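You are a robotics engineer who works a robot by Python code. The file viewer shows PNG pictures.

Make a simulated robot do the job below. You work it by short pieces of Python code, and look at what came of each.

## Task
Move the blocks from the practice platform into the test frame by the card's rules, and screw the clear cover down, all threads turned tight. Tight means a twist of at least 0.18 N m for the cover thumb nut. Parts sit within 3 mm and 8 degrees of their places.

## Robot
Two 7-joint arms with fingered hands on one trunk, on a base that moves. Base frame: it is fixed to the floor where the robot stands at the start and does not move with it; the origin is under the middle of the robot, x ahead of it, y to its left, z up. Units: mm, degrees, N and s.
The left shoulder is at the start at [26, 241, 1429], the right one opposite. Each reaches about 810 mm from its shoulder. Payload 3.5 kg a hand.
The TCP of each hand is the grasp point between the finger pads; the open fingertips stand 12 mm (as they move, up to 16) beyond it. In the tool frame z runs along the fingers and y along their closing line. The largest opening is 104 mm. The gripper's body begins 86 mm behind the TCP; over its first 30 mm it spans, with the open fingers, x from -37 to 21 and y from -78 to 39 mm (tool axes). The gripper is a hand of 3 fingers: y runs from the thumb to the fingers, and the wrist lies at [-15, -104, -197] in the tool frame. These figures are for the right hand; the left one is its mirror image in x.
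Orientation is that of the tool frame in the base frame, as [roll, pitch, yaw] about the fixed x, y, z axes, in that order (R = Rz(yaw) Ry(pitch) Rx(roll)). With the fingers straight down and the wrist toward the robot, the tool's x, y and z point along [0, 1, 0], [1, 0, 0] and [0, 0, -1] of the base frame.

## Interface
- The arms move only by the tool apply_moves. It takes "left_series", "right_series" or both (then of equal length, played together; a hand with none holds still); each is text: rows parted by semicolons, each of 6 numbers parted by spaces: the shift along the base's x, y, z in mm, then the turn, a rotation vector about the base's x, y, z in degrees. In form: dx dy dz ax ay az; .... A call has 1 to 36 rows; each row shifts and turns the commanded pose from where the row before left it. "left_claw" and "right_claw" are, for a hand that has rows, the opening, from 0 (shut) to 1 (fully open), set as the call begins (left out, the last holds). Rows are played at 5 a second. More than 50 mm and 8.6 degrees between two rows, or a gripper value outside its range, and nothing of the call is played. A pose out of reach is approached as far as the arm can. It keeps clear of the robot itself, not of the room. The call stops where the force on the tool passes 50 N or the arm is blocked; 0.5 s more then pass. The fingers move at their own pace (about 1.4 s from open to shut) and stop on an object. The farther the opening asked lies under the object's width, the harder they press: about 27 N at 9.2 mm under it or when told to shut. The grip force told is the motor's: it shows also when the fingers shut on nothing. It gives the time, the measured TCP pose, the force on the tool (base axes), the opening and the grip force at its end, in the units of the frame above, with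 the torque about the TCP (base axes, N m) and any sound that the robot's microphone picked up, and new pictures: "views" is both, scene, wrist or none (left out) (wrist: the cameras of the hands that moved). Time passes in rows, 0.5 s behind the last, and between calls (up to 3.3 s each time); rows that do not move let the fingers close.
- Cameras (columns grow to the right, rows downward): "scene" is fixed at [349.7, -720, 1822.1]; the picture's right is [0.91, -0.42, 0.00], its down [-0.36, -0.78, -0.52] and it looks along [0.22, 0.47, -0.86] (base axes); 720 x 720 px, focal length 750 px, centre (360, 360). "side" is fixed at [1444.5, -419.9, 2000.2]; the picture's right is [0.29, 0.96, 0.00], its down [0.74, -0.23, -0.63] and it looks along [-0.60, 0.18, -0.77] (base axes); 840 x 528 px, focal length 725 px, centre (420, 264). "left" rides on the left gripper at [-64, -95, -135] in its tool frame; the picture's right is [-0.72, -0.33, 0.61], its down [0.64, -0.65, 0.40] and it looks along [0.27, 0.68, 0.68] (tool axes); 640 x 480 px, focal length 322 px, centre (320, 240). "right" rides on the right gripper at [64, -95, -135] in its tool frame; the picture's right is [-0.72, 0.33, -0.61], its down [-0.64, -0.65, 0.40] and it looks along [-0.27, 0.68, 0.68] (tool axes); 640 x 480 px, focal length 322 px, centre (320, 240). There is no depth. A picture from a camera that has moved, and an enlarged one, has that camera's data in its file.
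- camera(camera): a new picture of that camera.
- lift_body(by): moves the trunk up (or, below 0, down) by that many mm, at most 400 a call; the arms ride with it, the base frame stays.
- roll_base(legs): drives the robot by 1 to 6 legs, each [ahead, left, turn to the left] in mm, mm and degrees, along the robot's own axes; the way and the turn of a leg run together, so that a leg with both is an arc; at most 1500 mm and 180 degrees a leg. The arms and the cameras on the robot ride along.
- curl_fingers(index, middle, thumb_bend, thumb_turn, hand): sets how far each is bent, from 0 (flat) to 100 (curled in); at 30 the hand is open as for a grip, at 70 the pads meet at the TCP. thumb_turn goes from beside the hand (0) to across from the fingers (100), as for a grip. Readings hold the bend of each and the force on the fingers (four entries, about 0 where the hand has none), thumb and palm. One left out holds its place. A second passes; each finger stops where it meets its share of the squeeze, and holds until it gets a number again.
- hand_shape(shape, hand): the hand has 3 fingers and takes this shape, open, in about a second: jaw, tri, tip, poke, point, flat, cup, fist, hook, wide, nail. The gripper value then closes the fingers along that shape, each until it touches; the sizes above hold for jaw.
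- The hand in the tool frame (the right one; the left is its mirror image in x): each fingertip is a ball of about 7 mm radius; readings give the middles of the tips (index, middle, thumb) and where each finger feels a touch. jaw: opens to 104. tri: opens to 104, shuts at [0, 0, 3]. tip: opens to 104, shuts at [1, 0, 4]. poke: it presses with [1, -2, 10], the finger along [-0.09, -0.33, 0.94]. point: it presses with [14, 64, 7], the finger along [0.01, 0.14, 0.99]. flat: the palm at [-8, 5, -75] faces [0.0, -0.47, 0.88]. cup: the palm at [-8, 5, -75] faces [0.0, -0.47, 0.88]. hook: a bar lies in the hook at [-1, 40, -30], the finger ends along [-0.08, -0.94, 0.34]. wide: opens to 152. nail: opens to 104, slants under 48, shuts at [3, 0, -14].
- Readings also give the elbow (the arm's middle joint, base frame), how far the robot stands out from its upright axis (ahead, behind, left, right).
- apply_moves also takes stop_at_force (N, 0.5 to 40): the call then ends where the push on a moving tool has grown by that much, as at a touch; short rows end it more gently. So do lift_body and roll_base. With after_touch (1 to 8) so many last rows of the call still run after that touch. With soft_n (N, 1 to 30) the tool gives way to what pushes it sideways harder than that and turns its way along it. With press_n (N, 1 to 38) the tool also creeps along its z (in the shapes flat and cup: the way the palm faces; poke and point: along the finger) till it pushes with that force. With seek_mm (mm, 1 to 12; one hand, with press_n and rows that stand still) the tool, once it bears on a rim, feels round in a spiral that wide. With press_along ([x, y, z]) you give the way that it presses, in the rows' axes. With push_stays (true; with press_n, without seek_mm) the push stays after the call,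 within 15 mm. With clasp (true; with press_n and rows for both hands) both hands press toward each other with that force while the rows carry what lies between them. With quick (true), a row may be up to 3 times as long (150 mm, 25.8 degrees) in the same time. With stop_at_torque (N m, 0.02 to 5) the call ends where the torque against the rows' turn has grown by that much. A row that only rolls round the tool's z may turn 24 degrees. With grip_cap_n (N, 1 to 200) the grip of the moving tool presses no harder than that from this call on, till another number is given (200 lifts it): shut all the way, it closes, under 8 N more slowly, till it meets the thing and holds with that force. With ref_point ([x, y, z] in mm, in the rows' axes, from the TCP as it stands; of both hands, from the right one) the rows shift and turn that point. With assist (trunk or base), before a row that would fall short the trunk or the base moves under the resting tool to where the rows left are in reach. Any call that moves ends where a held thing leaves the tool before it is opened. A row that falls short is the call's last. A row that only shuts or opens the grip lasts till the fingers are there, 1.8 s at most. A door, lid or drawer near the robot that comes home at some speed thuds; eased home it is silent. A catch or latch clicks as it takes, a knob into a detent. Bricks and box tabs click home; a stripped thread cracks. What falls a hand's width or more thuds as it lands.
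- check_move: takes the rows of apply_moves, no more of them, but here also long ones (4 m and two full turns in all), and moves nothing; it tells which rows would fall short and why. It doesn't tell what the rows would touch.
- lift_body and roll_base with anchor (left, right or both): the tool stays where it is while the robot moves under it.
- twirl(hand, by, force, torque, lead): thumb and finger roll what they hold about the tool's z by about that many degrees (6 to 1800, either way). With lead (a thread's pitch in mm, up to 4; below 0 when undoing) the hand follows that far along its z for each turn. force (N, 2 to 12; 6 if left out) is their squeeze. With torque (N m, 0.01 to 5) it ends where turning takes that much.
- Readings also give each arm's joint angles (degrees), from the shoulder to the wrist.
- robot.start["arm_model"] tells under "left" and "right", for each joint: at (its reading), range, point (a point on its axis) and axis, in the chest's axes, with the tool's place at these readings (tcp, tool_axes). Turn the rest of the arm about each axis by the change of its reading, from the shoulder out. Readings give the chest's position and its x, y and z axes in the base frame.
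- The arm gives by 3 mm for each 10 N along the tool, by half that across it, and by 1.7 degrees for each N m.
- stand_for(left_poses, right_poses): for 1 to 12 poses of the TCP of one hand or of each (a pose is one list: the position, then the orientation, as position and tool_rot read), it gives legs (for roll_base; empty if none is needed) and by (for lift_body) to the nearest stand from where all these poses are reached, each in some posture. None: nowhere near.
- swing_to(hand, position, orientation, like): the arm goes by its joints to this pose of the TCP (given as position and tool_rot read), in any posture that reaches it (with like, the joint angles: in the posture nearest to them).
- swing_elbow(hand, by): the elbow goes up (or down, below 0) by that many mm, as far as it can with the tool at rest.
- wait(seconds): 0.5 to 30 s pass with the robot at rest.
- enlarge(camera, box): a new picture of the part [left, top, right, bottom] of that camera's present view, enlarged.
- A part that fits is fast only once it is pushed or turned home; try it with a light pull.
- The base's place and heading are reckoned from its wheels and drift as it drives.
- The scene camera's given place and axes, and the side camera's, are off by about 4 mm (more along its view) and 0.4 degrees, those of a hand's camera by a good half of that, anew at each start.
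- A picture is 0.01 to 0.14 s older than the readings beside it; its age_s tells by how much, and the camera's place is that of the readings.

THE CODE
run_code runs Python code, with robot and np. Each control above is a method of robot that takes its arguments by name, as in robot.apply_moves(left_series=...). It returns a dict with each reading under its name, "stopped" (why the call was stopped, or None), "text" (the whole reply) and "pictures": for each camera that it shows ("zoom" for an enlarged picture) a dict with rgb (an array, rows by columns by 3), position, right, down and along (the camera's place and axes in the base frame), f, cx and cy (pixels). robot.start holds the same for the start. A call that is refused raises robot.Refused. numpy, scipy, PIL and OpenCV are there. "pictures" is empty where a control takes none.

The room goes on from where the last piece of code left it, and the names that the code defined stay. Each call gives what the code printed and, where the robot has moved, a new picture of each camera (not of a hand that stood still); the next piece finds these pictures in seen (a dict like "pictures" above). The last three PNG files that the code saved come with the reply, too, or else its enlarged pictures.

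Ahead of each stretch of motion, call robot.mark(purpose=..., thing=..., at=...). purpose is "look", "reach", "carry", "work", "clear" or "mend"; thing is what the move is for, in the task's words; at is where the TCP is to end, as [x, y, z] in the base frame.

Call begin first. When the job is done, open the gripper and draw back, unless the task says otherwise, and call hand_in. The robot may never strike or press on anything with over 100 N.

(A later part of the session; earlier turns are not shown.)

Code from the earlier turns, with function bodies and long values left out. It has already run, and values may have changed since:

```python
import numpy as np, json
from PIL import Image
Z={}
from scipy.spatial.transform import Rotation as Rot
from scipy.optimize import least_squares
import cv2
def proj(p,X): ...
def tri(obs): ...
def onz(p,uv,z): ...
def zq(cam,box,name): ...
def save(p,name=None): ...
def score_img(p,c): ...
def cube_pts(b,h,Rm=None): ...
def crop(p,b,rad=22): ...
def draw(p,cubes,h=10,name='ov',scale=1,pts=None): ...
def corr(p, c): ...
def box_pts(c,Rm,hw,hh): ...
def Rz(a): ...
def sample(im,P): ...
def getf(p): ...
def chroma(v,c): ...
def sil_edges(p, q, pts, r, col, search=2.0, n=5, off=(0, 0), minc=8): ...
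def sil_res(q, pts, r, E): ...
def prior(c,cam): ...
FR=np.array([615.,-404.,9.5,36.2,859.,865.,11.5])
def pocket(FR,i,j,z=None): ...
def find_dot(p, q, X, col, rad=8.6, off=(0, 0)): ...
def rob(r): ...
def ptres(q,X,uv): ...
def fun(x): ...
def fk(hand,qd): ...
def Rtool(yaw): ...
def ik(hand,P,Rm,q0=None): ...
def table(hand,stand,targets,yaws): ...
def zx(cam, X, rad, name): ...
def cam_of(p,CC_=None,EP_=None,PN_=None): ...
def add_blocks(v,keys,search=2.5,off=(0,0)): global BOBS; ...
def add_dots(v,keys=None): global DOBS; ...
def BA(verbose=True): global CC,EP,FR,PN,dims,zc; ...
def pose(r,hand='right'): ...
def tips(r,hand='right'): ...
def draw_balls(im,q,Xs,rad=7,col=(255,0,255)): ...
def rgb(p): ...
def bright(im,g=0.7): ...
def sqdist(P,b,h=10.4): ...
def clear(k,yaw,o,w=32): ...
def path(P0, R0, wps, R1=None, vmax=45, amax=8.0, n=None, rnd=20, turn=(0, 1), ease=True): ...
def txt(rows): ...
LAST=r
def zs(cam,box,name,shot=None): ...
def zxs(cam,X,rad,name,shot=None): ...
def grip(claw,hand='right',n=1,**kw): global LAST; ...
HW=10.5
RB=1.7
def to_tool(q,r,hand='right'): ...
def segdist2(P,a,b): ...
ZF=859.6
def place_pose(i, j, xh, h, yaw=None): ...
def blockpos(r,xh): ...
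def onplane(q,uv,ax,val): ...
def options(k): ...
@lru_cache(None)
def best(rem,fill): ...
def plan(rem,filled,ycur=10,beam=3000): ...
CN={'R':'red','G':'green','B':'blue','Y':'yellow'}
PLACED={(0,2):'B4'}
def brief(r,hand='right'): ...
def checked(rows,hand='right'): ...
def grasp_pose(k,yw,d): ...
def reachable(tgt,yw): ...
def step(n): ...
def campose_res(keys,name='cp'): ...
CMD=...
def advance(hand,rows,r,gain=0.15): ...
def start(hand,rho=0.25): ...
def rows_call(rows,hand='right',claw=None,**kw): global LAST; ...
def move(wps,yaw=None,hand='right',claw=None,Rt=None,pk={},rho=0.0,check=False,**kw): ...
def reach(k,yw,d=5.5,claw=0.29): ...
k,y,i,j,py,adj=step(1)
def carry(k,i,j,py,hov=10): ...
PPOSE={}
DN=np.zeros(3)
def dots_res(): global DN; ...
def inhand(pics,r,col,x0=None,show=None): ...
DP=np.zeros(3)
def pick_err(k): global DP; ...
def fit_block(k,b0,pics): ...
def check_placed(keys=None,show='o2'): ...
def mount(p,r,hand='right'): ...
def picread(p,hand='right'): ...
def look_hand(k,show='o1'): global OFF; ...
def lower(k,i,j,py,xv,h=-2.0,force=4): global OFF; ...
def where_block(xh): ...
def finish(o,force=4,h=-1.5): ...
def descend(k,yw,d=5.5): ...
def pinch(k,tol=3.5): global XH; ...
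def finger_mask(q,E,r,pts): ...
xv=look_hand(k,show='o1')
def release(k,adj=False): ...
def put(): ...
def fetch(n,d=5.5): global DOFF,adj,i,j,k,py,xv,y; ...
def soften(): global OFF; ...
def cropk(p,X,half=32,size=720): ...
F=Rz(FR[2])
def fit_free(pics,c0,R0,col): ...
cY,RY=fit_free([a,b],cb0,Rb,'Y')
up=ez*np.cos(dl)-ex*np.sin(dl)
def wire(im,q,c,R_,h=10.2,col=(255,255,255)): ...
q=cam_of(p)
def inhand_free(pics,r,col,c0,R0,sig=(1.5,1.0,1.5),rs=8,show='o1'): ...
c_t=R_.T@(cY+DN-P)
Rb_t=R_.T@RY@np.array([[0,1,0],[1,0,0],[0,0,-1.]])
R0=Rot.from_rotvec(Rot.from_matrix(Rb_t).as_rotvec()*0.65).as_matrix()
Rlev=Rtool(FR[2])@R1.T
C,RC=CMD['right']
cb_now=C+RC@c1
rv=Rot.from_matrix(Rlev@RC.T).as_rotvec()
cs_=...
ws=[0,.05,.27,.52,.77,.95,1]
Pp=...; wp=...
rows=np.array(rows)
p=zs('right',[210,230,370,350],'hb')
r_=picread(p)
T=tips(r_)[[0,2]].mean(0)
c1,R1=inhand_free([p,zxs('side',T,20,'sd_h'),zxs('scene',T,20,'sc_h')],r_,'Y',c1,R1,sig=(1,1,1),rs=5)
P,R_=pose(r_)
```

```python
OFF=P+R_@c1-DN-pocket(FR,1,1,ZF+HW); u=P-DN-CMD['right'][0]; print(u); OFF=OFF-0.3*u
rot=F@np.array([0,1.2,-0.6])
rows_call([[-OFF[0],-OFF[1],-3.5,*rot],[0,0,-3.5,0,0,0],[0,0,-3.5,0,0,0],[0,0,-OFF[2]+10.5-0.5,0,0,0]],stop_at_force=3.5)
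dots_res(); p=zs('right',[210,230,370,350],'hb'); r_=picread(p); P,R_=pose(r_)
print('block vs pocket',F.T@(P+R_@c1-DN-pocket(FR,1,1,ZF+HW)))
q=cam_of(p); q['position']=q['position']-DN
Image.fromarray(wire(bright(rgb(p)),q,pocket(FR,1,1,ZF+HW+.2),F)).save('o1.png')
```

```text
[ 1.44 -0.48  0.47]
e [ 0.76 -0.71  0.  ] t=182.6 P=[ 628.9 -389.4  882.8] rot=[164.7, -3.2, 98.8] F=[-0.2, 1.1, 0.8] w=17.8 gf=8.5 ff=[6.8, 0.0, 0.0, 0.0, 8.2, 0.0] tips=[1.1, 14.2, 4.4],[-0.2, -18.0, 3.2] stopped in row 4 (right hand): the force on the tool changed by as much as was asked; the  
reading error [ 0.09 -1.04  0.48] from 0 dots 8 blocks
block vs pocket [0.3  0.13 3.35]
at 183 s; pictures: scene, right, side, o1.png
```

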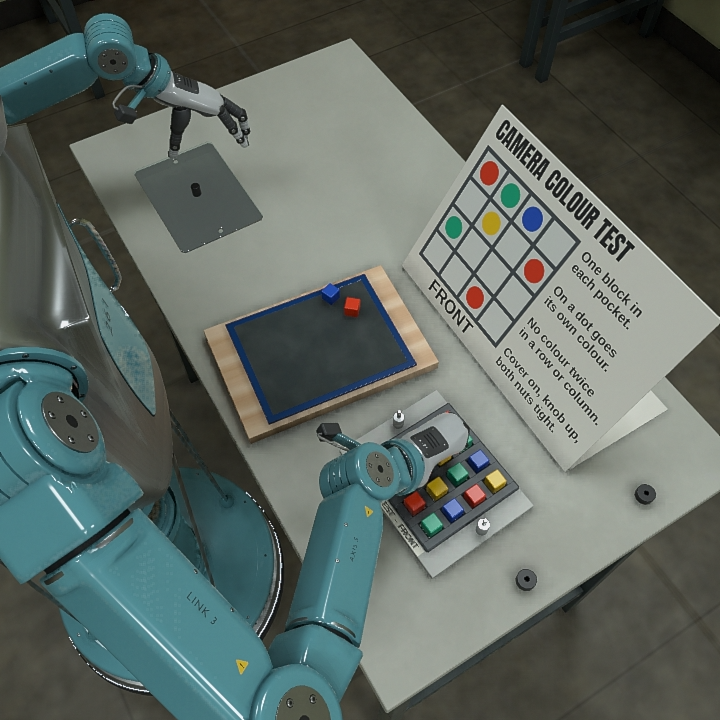

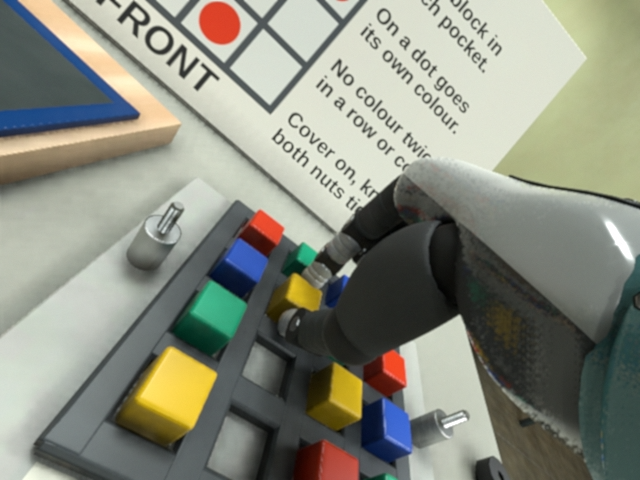

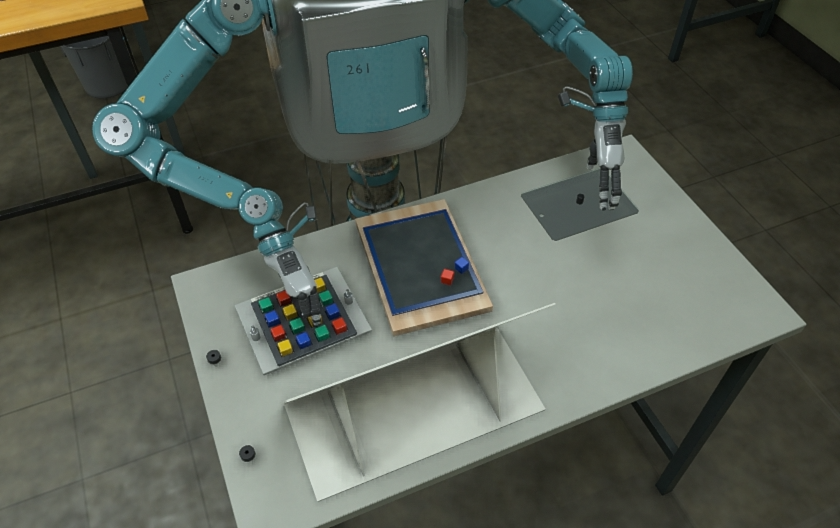

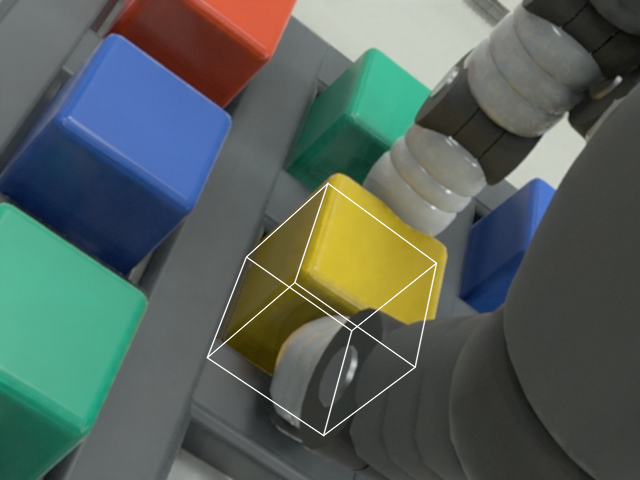

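```python
def release(k,adj=False,claw=None):
    P,R_=pose(LAST); robot.mark(purpose="clear",thing=CN[k[0]]+" block",at=(P+[0,0,20]).tolist())
    s=-R_[:,1]*(0.8 if adj else 0)
    rows_call([[0,0,0,0,0,0],[s[0],s[1],2,0,0,0],[0,0,8,0,0,0],[0,0,11,0,0,0]],claw=claw or (0.245 if adj else 0.26))
release('Y1',False,0.265); PLACED[(1,1)]='Y1'
p=zs('right',[210,230,370,350],'hb'); dots_res(); q=cam_of(p); q['position']=q['position']-DN
Image.fromarray(wire(bright(rgb(p)),q,pocket(FR,1,1,ZF+HW+.2),F)).save('o1.png')
```

```text
e [0.94 0.4  0.9 ] t=184.5 P=[ 629.2 -388.4  904.7] rot=[164.7, -3.2, 98.7] F=[0.0, -0.2, 0.6] w=27.7 gf=0.1 ff=[0.0, 0.0, 0.0, 0.1, 0.1, 0.1] tips=[0.4, 20.7, 3.6],[0.1, -22.0, 3.3]  
reading error [-0.61  0.21 -0.42] from 0 dots 9 blocks
at 184 s; pictures: scene, right, side, o1.png
```

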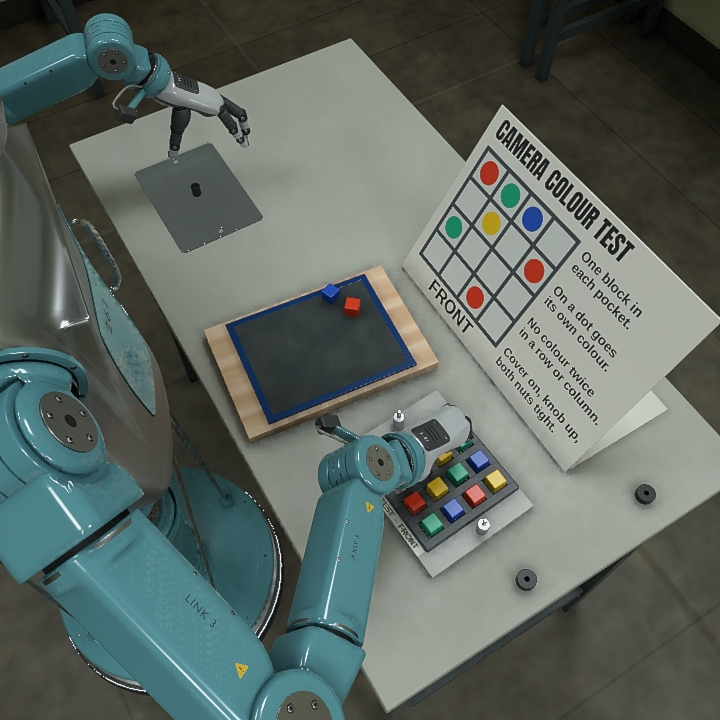

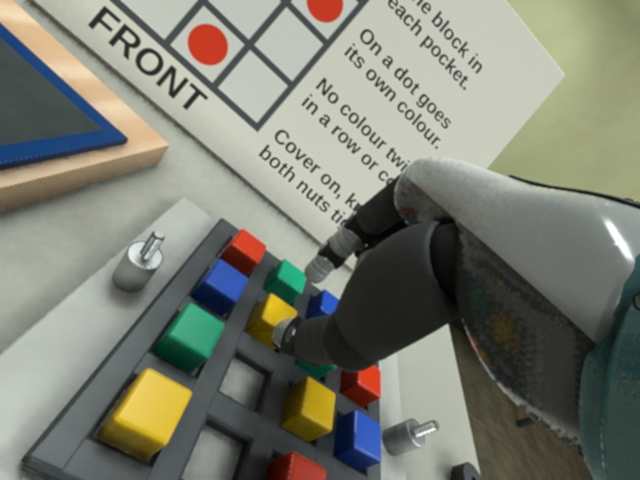

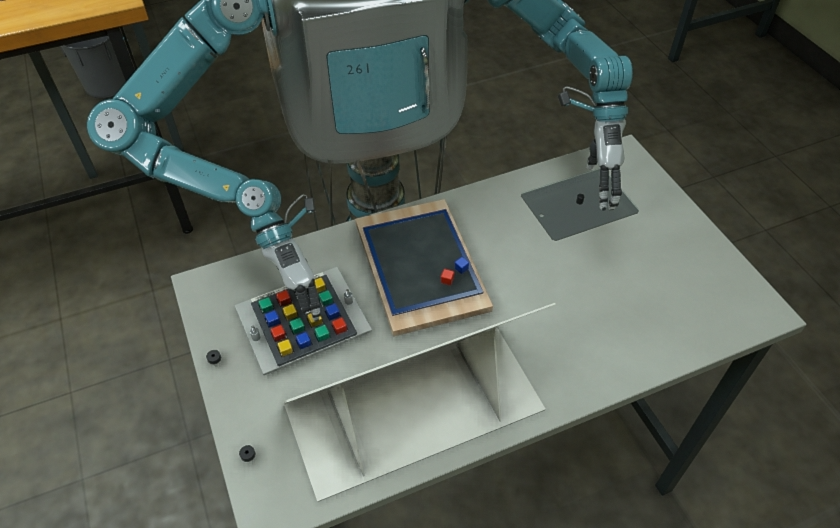

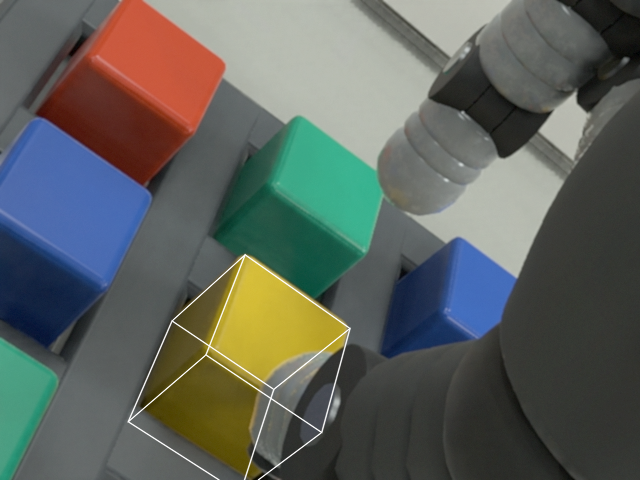

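```python
def descend(k,yw,d=5.5):
    true=pose(picread(Z['pf']))[0]-DP; u=true-CMD['right'][0]; print('true-cmd',u)
    tgt=grasp_pose(k,yw,d)-0.6*u
    move([tgt],yw,pk=dict(n=3),rho=0); assert LAST['stopped'] is None
def put():
    xv[5]*=0.6; soften()
    o=lower(k,i,j,py,xv,h=2.2,force=3.5)
    if o[2]>4.2: o=finish(o,h=1.5)
    assert o[2]<4.2
    release(k,adj); PLACED[(i,j)]=k
    assert max(LAST['right_finger forces'])<0.18 or LAST['right_gripper_width']>23
fetch(13,d=4.8)
```

```text
--- R3 54 2 1 10 True
rows 9 e [ 1.4  -0.99  1.6 ] t=186.8 P=[ 617.6 -119.9  913.6] rot=[-179.9, 0.1, 144.2] F=[0.4, -0.2, 0.8] w=29.0 gf=0.1 ff=[0.1, 0.0, 0.0, 0.0, 0.1, 0.0] tips=[0.7, 21.6, 4.4],[-0.3, -23.2, 3.0]  
    miss [ 1.4  -0.99  1.6 ]
  placed (1, 0) B1 [-0.59  0.58  0.19] [0.25 0.35 0.44] [40, 40]
  placed (0, 1) G3 [0.56 0.37 0.18] [ 0.32 -0.37  0.34] [40, 40]
  placed (1, 1) Y1 [0.65 0.08 0.19] [-0.13  0.3   0.2 ] [40, 40]
pick reading error [ 1.47 -1.47  0.12] [('B2', 19), ('R3', 40)] med 0.23
true-cmd [ 0.1  -0.15  1.1 ]
rows 3 e [ 0.66  0.02 -0.19] t=187.9 P=[ 616.8 -118.8  892.8] rot=[-180.0, 0.0, 144.1] F=[-0.3, -0.4, -0.5] w=29.0 gf=0.1 ff=[0.1, 0.1, 0.0, 0.0, 0.0, 0.1] tips=[0.7, 21.6, 4.4],[-0.3, -23.2, 3.0]  
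    miss [ 0.66  0.02 -0.19]
pick reading error [ 0.84 -1.09 -0.76] [('B2', 20), ('R3', 39)] med 0.21
pick offset [-0.34 -0.78  8.97]
t=189.2 P=[ 616.7 -118.8  892.8] rot=[-180.0, 0.0, 144.1] F=[-0.1, 0.7, -0.5] w=16.9 gf=8.4 ff=[7.3, 0.1, 0.0, 0.0, 7.3, 0.0] tips=[0.1, 14.2, 4.0],[0.5, -17.8, 3.2]  
rows 11 e [-0.36 -1.83 -0.87] t=191.8 P=[ 593.8 -394.6  889.4] rot=[179.9, 0.1, 99.7] F=[-0.2, 0.0, 0.2] w=16.9 gf=8.1 ff=[7.1, 0.1, 0.0, 0.0, 7.1, 0.0] tips=[1.1, 13.6, 4.2],[0.5, -17.8, 3.2]  
    miss [-0.36 -1.83 -0.87]
reading error [-0.9  -0.68 -1.94] from 0 dots 9 blocks
inhand [-0.2  -1.06  8.59  1.36  0.15 -1.45] n [37] shift [0. 0. 0.]
hover vs pocket [ 0.85 -0.35 12.41] true-cmd [ 1.05 -0.32  0.96]
at 192 s; pictures: scene, right, side, o2.png, o1.png
```

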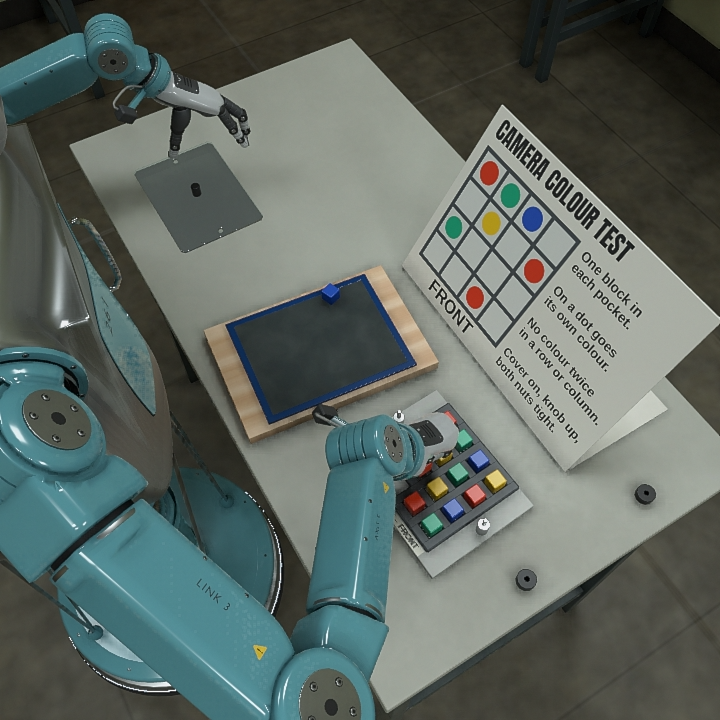

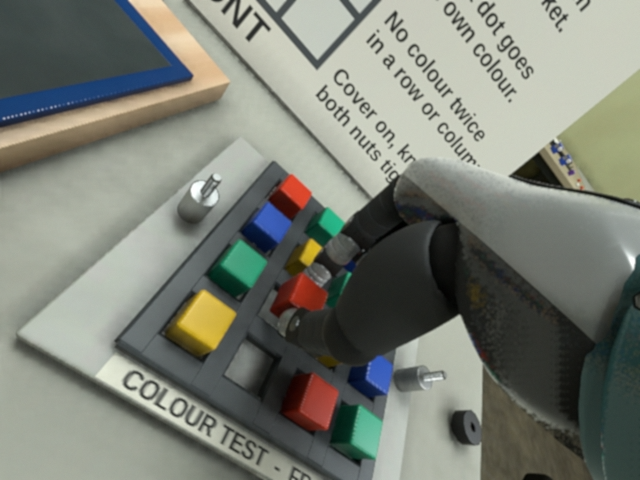

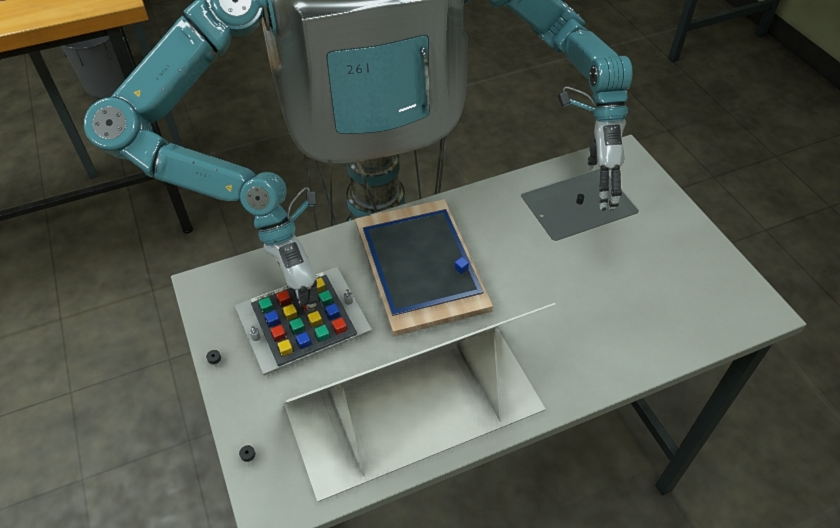

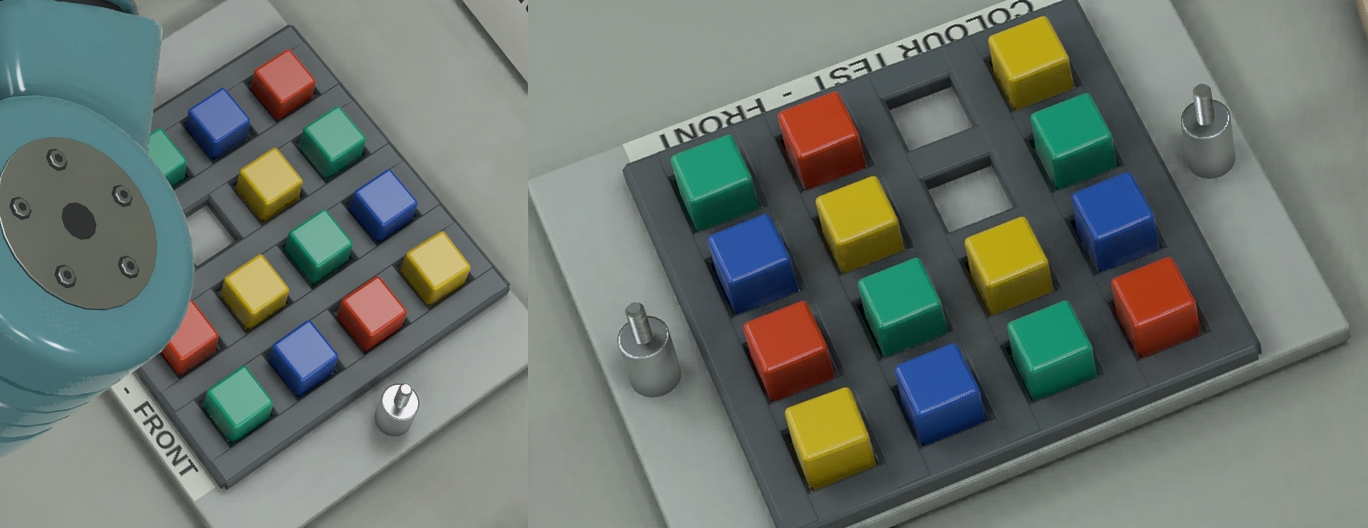

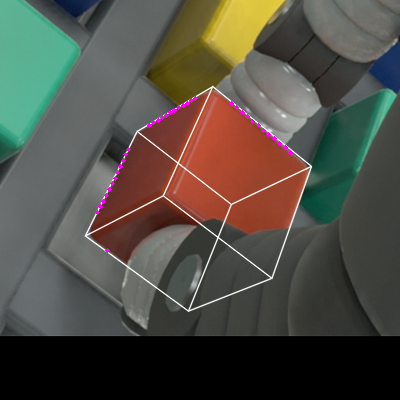

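```python
def post_look():
    p=zs('right',[210,230,370,350],'hb'); dots_res(); q=cam_of(p); q['position']=q['position']-DN
    im=bright(rgb(p)); wire(im,q,pocket(FR,i,j,ZF+HW+.2),F); wire(im,q,pocket(FR,i-1,j,ZF+HW+.2),F); Image.fromarray(im).save('o1.png')
put(); post_look()
```

```text
rows 3 e [-0.38 -0.15  0.23] t=192.7 P=[ 593.2 -393.1  880.5] rot=[-180.0, 0.0, 99.1] F=[-0.1, -0.3, -0.1] w=15.4 gf=8.0 ff=[7.4, 0.1, 0.1, 0.0, 7.0, 0.1] tips=[1.1, 13.6, 4.2],[0.9, -17.4, 2.8]  
    miss [-0.38 -0.15  0.23]
reading error [-0.3  -1.12 -1.  ] from 0 dots 8 blocks
block vs pocket [-0.02 -0.06  2.54]
e [1.97 0.8  0.3 ] t=194.8 P=[ 594.7 -392.3  901.6] rot=[-180.0, -0.1, 99.2] F=[1.2, -0.2, -0.5] w=24.2 gf=0.0 ff=[0.0, 0.0, 0.0, 0.0, 0.0, 0.0] tips=[1.3, 20.5, 5.4],[0.9, -21.4, 3.4]  
reading error [ 0.45 -0.42 -0.14] from 0 dots 9 blocks
at 195 s; pictures: scene, right, side, o1.png
```

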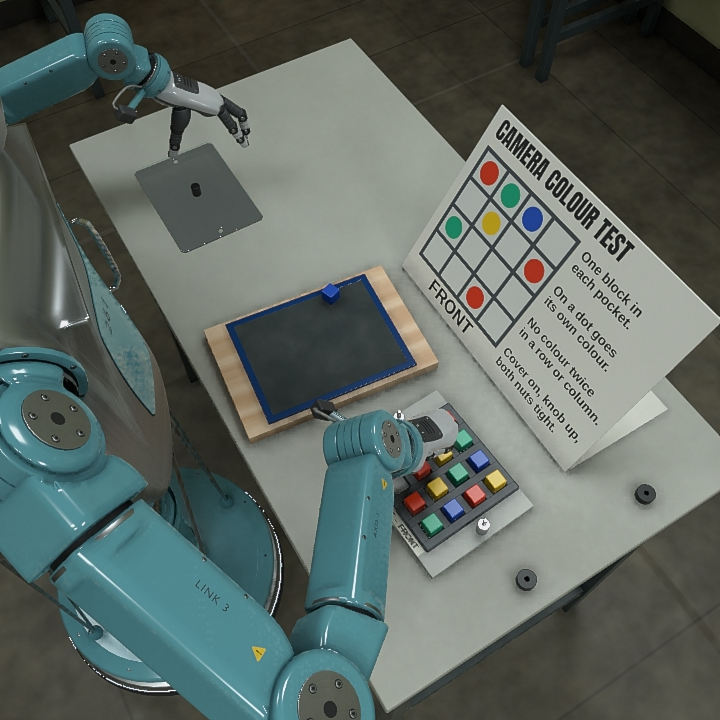

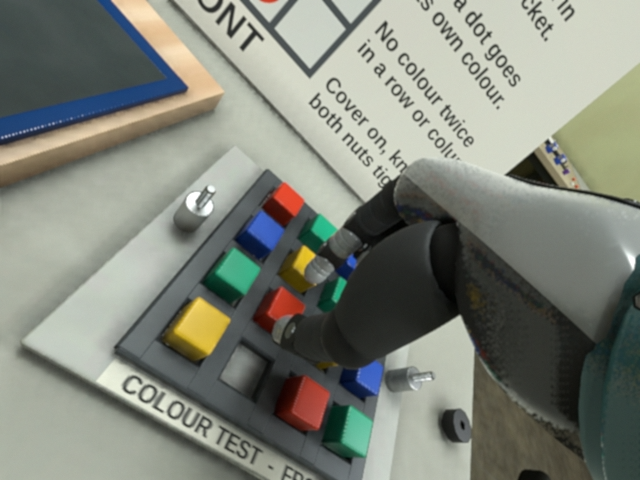

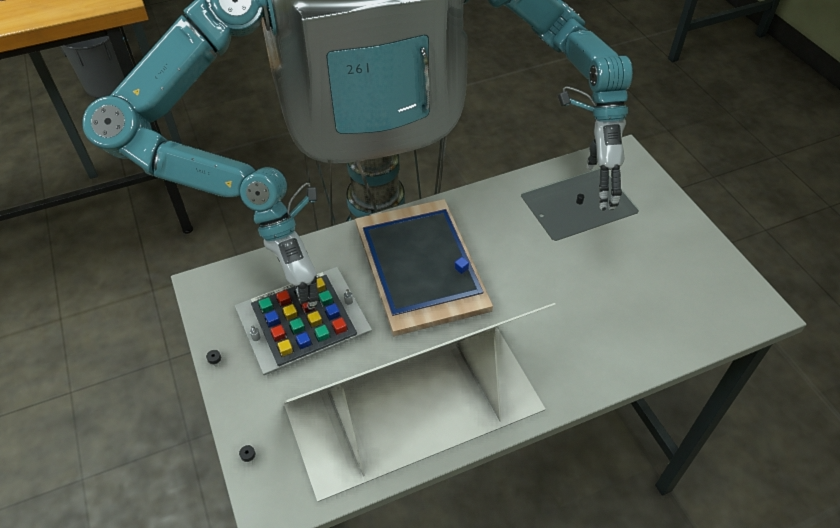

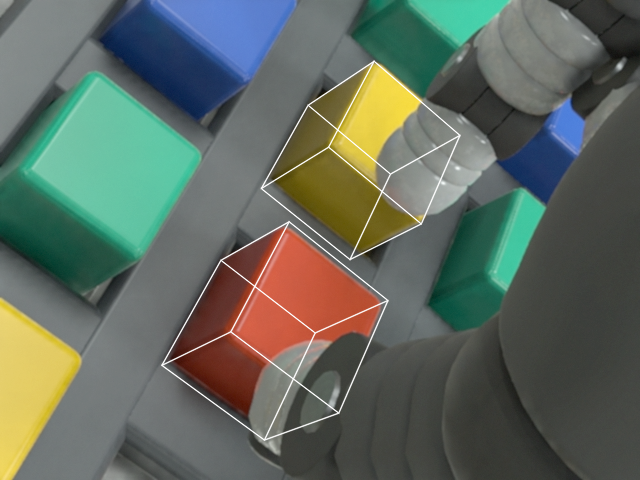

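```python
fetch(14,d=4.8)
```

```text
--- B2 25 3 1 10 True
rows 11 e [-0.46 -1.47  2.4 ] t=197.4 P=[595.7 -84.1 914.4] rot=[-179.6, 0.0, 114.8] F=[0.9, 0.3, -0.4] w=26.6 gf=0.1 ff=[0.0, 0.0, 0.0, 0.0, 0.0, 0.1] tips=[0.5, 22.9, 5.0],[0.4, -23.2, 2.9]  
    miss [-0.46 -1.47  2.4 ]
  placed (2, 0) G1 [0.16 0.55 0.14] [0.37 0.15 0.26] [40, 40]
  placed (1, 1) Y1 [ 0.6  -0.39  0.24] [-0.2   0.14  0.13] [40, 40]
  placed (2, 1) R3 [-0.66  0.31  0.25] [ 0.11 -0.15  0.17] [40, 40]
pick reading error [-1.05  0.18 -1.  ] [('B2', 31)] med 0.18
true-cmd [ 0.49 -1.76  2.38]
rows 3 e [ 0.24 -0.43  0.08] t=198.4 P=[596.1 -82.  892.3] rot=[-179.7, 0.0, 114.8] F=[-0.4, 0.9, -0.5] w=26.6 gf=0.1 ff=[0.1, 0.0, 0.1, 0.0, 0.1, 0.1] tips=[0.5, 22.9, 5.0],[0.4, -23.2, 2.9]  
    miss [ 0.24 -0.43  0.08]
pick reading error [-0.4  -1.32 -0.1 ] [('B2', 25)] med 0.14
pick offset [-0.85 -1.95  8.11]
t=199.7 P=[596.1 -82.2 892.3] rot=[-179.7, 0.0, 114.8] F=[0.6, 0.0, -0.7] w=12.2 gf=7.4 ff=[8.1, 0.1, 0.0, 0.0, 8.2, 0.0] tips=[0.6, 13.4, 4.6],[-0.2, -17.2, 2.7]  
Traceback (most recent call last):
  File "code69", line 2, in <module>
    fetch(14,d=4.8)
    ~~~~~^^^^^^^^^^
  File "code54", line 17, in fetch
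    reach(k,y,d); assert check_placed(keys=[(li,lj),(li-1,lj),(li,lj-1)]); pick_err(k); descend(k,y,d); pinch(k); carry(k,i,j,py,hov=12)
                                                                                                        ~~~~~^^^
  File "code51", line 43, in pinch
    assert 14<LAST['right_gripper_width']<22 and LAST['right_finger_force']>5
           ^^^^^^^^^^^^^^^^^^^^^^^^^^^^^^^^^^^^^^^^^^^^^^^^^^^^^^^^^^^^^^^^^^
AssertionError
at 200 s; pictures: scene, right, side, o2.png
```

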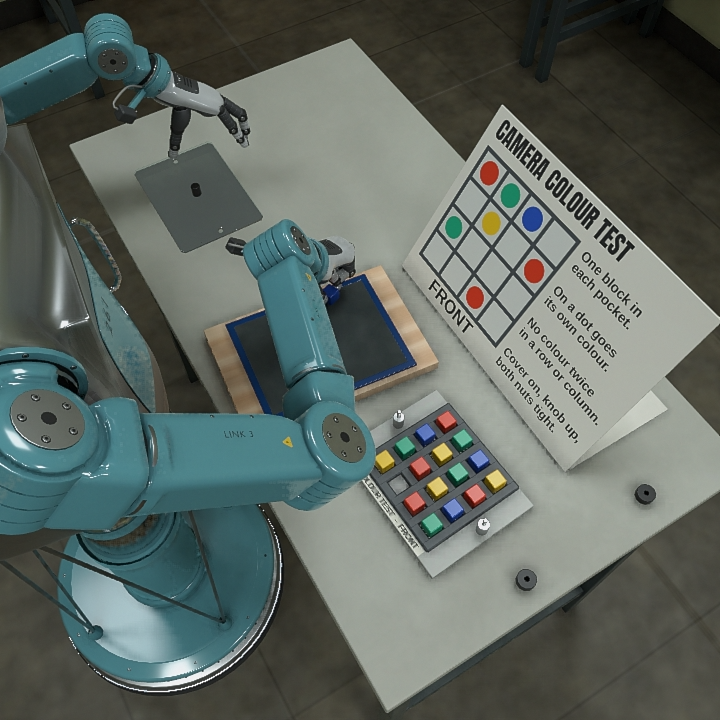

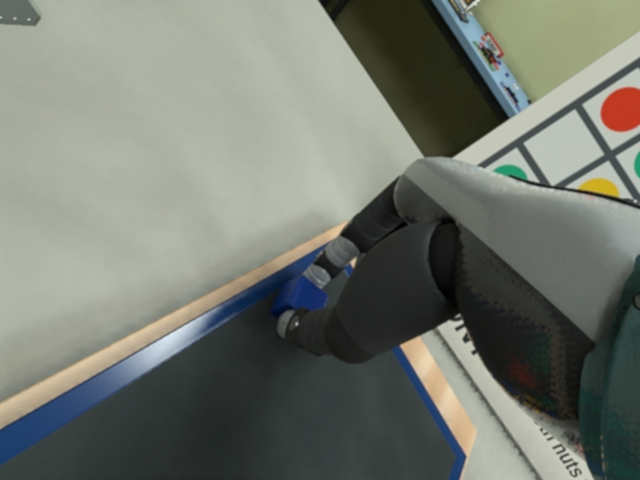

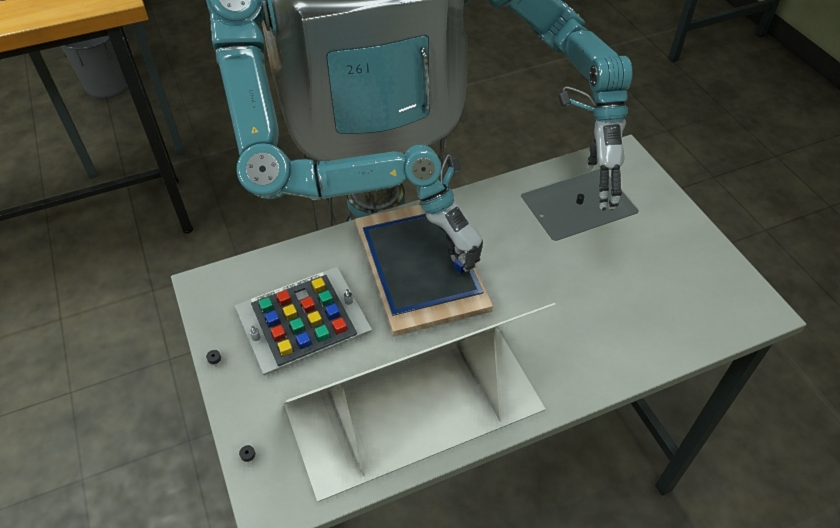

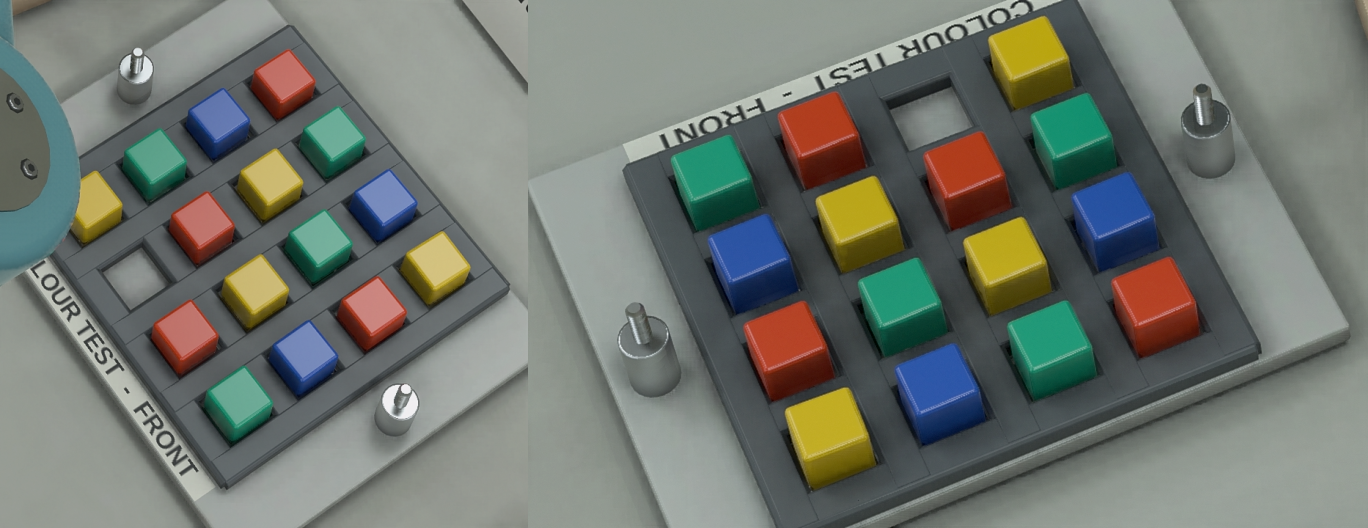

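```python
for nm,X in [('stL',pocket(FR,1.5,1.5,888)+F@[0,94,0]),('stR',pocket(FR,1.5,1.5,888)+F@[0,-94,0]),('n1',np.array([649,-582,860.])),('n2',np.array([856,-550,860.]))]:
    for cam in ('scene','side'): zxs(cam,X,15,nm+'_'+cam)
for cam in ('scene','side'): zxs(cam,np.array([479,231,855.]),135,'cv_'+cam)
carry(k,i,j,py,hov=12); xv=look_hand(k)
```

```text
rows 12 e [-0.27  0.4   0.79] t=202.6 P=[ 558.2 -397.9  890.2] rot=[-180.0, -0.3, 99.8] F=[0.1, -0.7, -0.2] w=13.3 gf=8.1 ff=[8.2, 0.0, 0.0, 0.0, 8.1, 0.1] tips=[-0.3, 12.8, 4.0],[0.9, -17.1, 2.5]  
    miss [-0.27  0.4   0.79]
reading error [-0.11 -0.49 -0.17] from 0 dots 7 blocks
inhand [-0.72 -2.06  8.45 -0.88 -0.34  0.7 ] n [37] shift [0. 0. 0.]
hover vs pocket [-1.86  1.81 11.1 ] true-cmd [-1.03  1.15  0.13]
at 203 s; pictures: scene, right, side, o1.png
```

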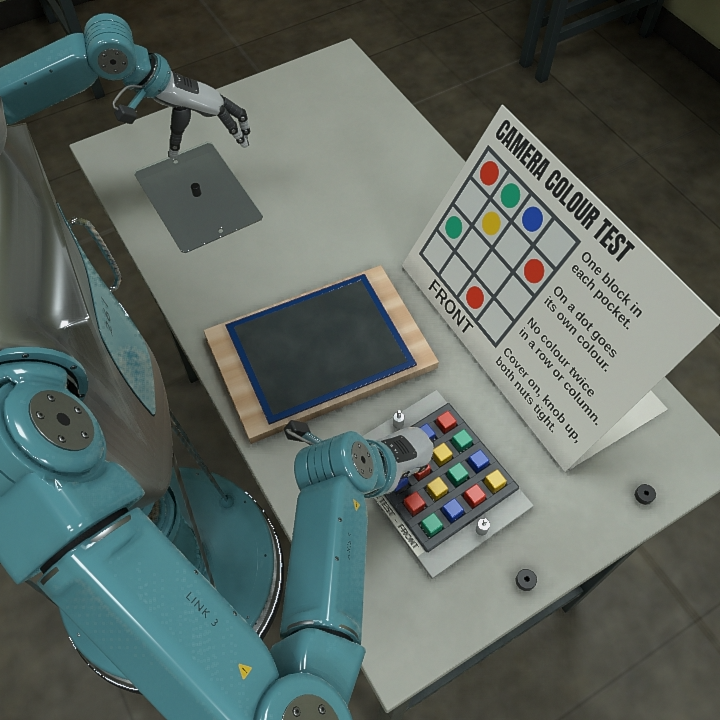

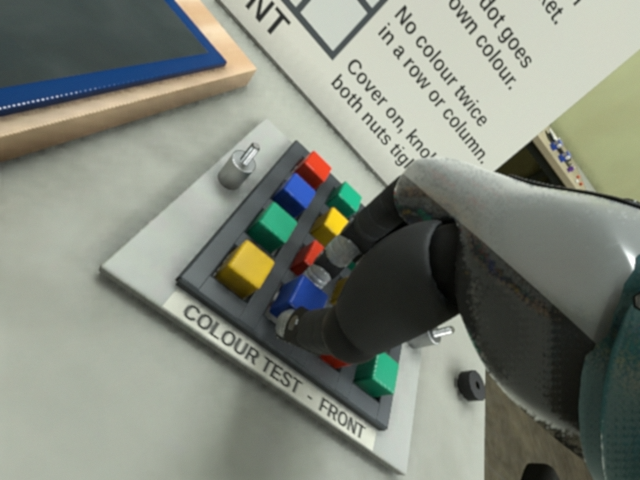

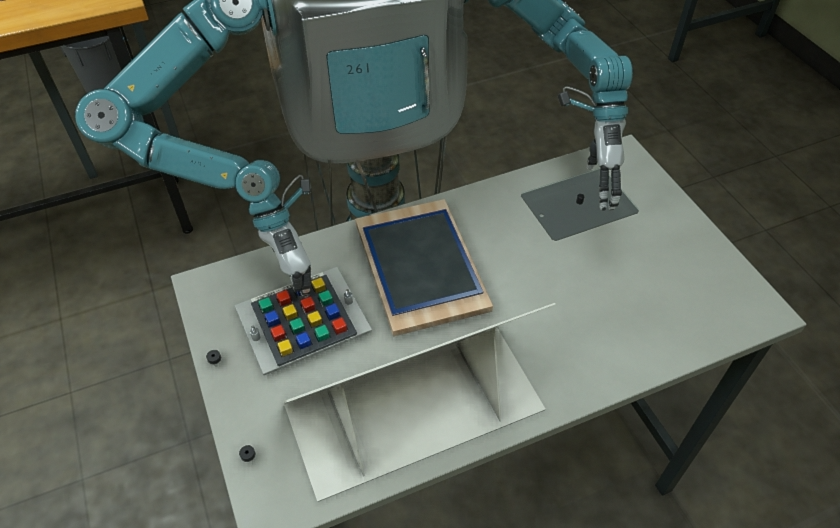

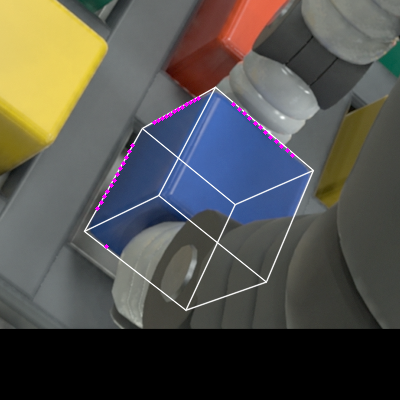

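```python
xv[5]*=0.6; soften()
o=lower(k,i,j,py,xv,h=2.2,force=3.5)
if o[2]>4.2: o=finish(o,h=1.5)
assert o[2]<4.2
release(k,adj); PLACED[(i,j)]=k
post_look()
```

```text
rows 3 e [-0.01  0.22 -2.07] t=203.6 P=[ 560.2 -399.1  878.6] rot=[-180.0, -0.3, 99.8] F=[-0.7, -0.7, 1.0] w=13.4 gf=7.8 ff=[8.8, 0.1, 0.0, 0.0, 8.7, 0.1] tips=[-0.3, 12.8, 4.0],[0.9, -17.1, 2.5]  
    miss [-0.01  0.22 -2.07]
reading error [-0.26  0.46 -0.5 ] from 0 dots 7 blocks
block vs pocket [ 0.18 -0.91  2.41]
e [ 0.58 -0.38  1.14] t=205.7 P=[ 560.  -399.8  902.5] rot=[179.9, -0.3, 99.8] F=[0.7, -0.3, -0.5] w=26.5 gf=0.0 ff=[0.0, 0.1, 0.0, 0.0, 0.0, 0.0] tips=[-0.2, 20.6, 4.4],[1.0, -21.1, 2.6]  
reading error [ 1.09  0.84 -0.5 ] from 0 dots 8 blocks
at 206 s; pictures: scene, right, side, o1.png
```

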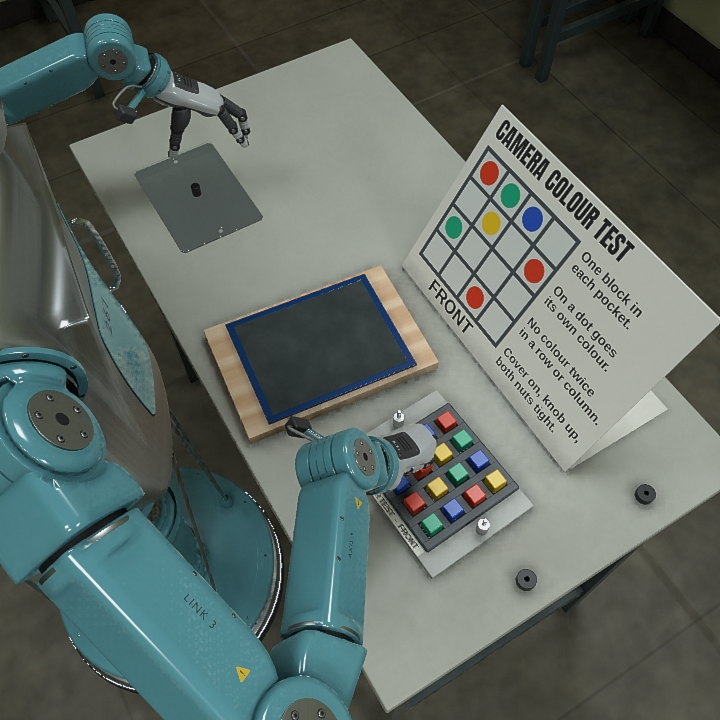

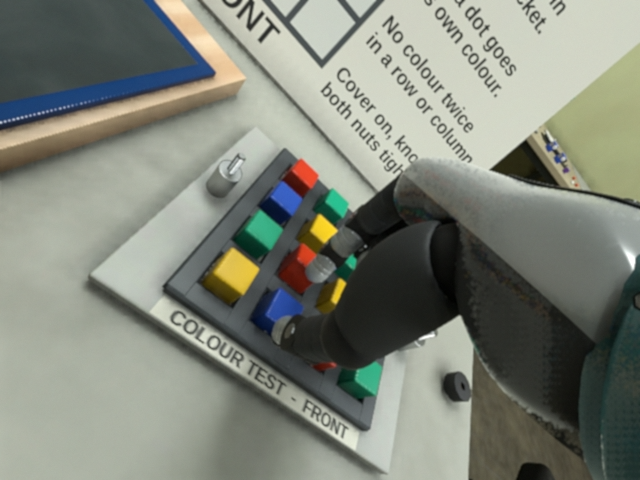

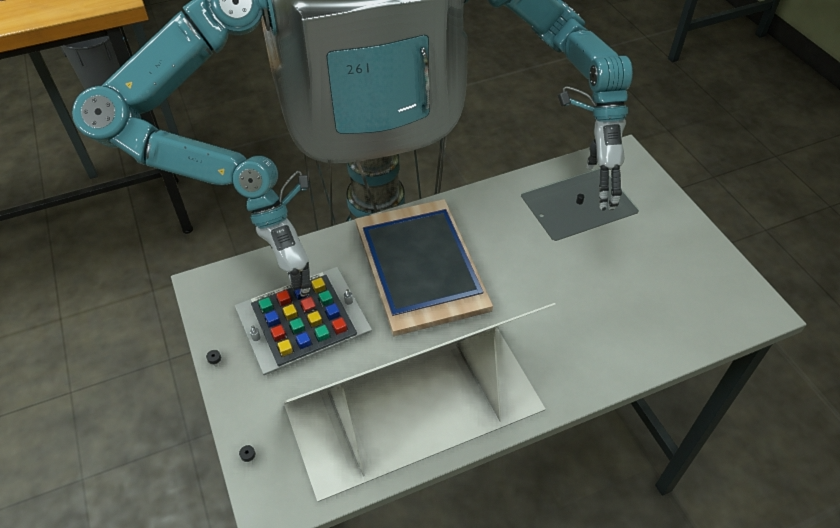

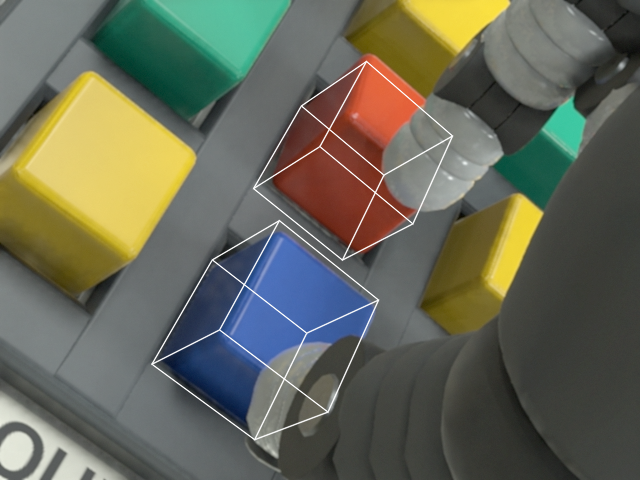

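```python
O21=pocket(FR,2,1,ZF); X=pocket(FR,2,1,872)
PP21=PPOSE.pop((2,1)); dots_res()
ph=zs('right',[240,215,380,320],'hb'); r_=picread(ph); P,R_=pose(r_)
a=zxs('scene',X,20,'m_sc'); b=zxs('side',X,20,'m_sd')
R0=F@Rot.from_rotvec(np.radians([0,14,0])).as_matrix(); c0=O21+F@[2,0,13]
ct,Rt_=inhand_free([ph,b,a],r_,'R',R_.T@(c0+DN-P),R_.T@R0,sig=(1,2,2),rs=8)
cR=P+R_@ct-DN; RR=R_@Rt_
print(F.T@(cR-O21),np.degrees(Rot.from_matrix(F.T@RR).as_rotvec()))
print((F.T@(box_pts(cR,RR,10.5,10.5)-O21).T).T)
Image.fromarray(bright(cropk(b,X,45)['rgb'],.8)).save('o2.png')
print('tips',(F.T@(tips(r_)-DN-O21).T).T)
```

```text
reading error [ 1.14  0.82 -0.56] from 0 dots 7 blocks
in hand [-0.01 35.19 29.05] [-118.66 -117.45  -17.89] sd [0.04 0.07 0.09 0.85 0.38 0.39] [55, 72, 22]
[ 0.85  0.15 13.37] [ 0.22 17.01  0.7 ]
[[-12.14 -10.46   6.35]
 [ -5.99 -10.5   26.43]
 [-12.38  10.54   6.46]
 [ -6.23  10.49  26.54]
 [  7.94 -10.2    0.2 ]
 [ 14.09 -10.24  20.28]
 [  7.7   10.8    0.32]
 [ 13.85  10.76  20.4 ]]
tips [[-13.81  -0.18  37.97]
 [-39.06  -8.89  93.26]
 [-55.52   0.96  39.66]]
at 206 s; pictures: o1.png, o2.png
```

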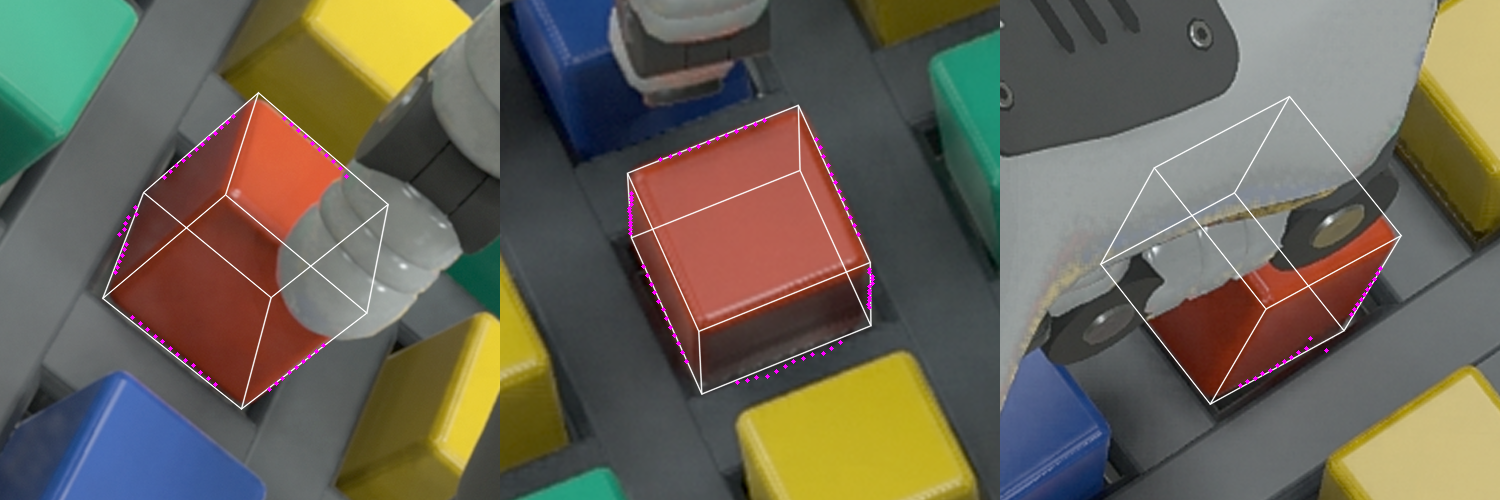

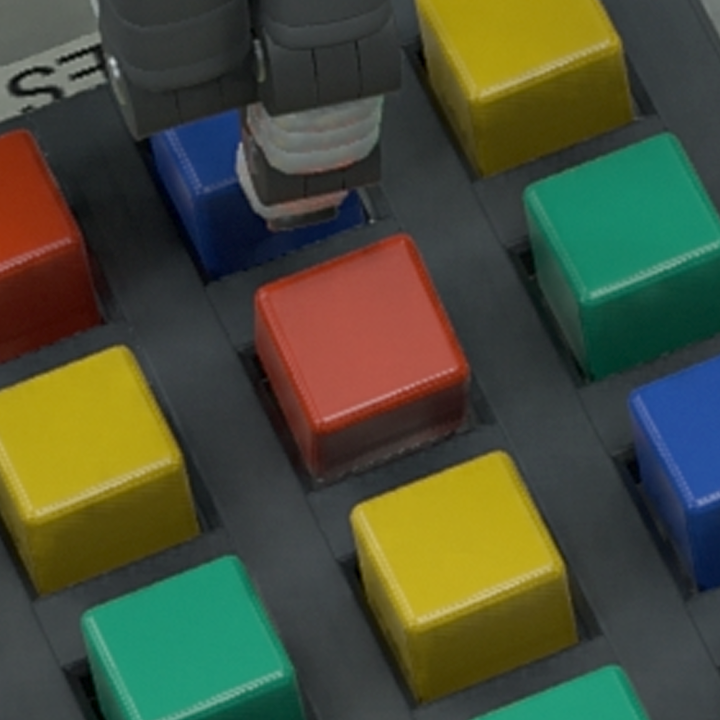

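```python
true=P-DN; Rn=Rtool(FR[2])
want=O21+F@np.array([-2.7,0.1,35.5])-Rn@np.array([0.1,26.6,4.3])
u=true-CMD['right'][0]; print(u)
robot.mark(purpose="mend",thing="red block",at=(want-[0,0,7]).tolist())
w=want-0.7*u
move([[w[0],w[1],CMD['right'][0][2]],w],Rt=Rn,claw=0.38,pk=dict(n=3,rnd=3))
dots_res(); ph=zs('right',[240,215,380,320],'hb'); r_=picread(ph); P,R_=pose(r_)
print('tips',(F.T@(tips(r_)-DN-O21).T).T)
q=cam_of(ph); im=draw_balls(bright(rgb(ph)),q,tips(r_)[[0]]); q['position']=q['position']-DN; wire(im,q,cR,RR); Image.fromarray(im).save('o1.png')
```

```text
[-0.21  0.14  0.38]
rows 3 e [-0.39 -0.25  1.27] t=206.7 P=[ 564.1 -398.8  900.4] rot=[179.9, -0.3, 99.8] F=[0.1, -0.8, -0.8] w=36.9 gf=0.0 ff=[0.0, 0.1, 0.0, 0.1, 0.1, 0.0] tips=[0.3, 26.5, 3.1],[0.5, -27.6, 2.6]  
    miss [-0.39 -0.25  1.27]
reading error [ 0.22  1.01 -0.78] from 0 dots 7 blocks
tips [[ -2.5    0.33  37.02]
 [-32.27  -8.61  88.68]
 [-56.6    0.4   37.53]]
at 207 s; pictures: scene, right, side, o1.png
```

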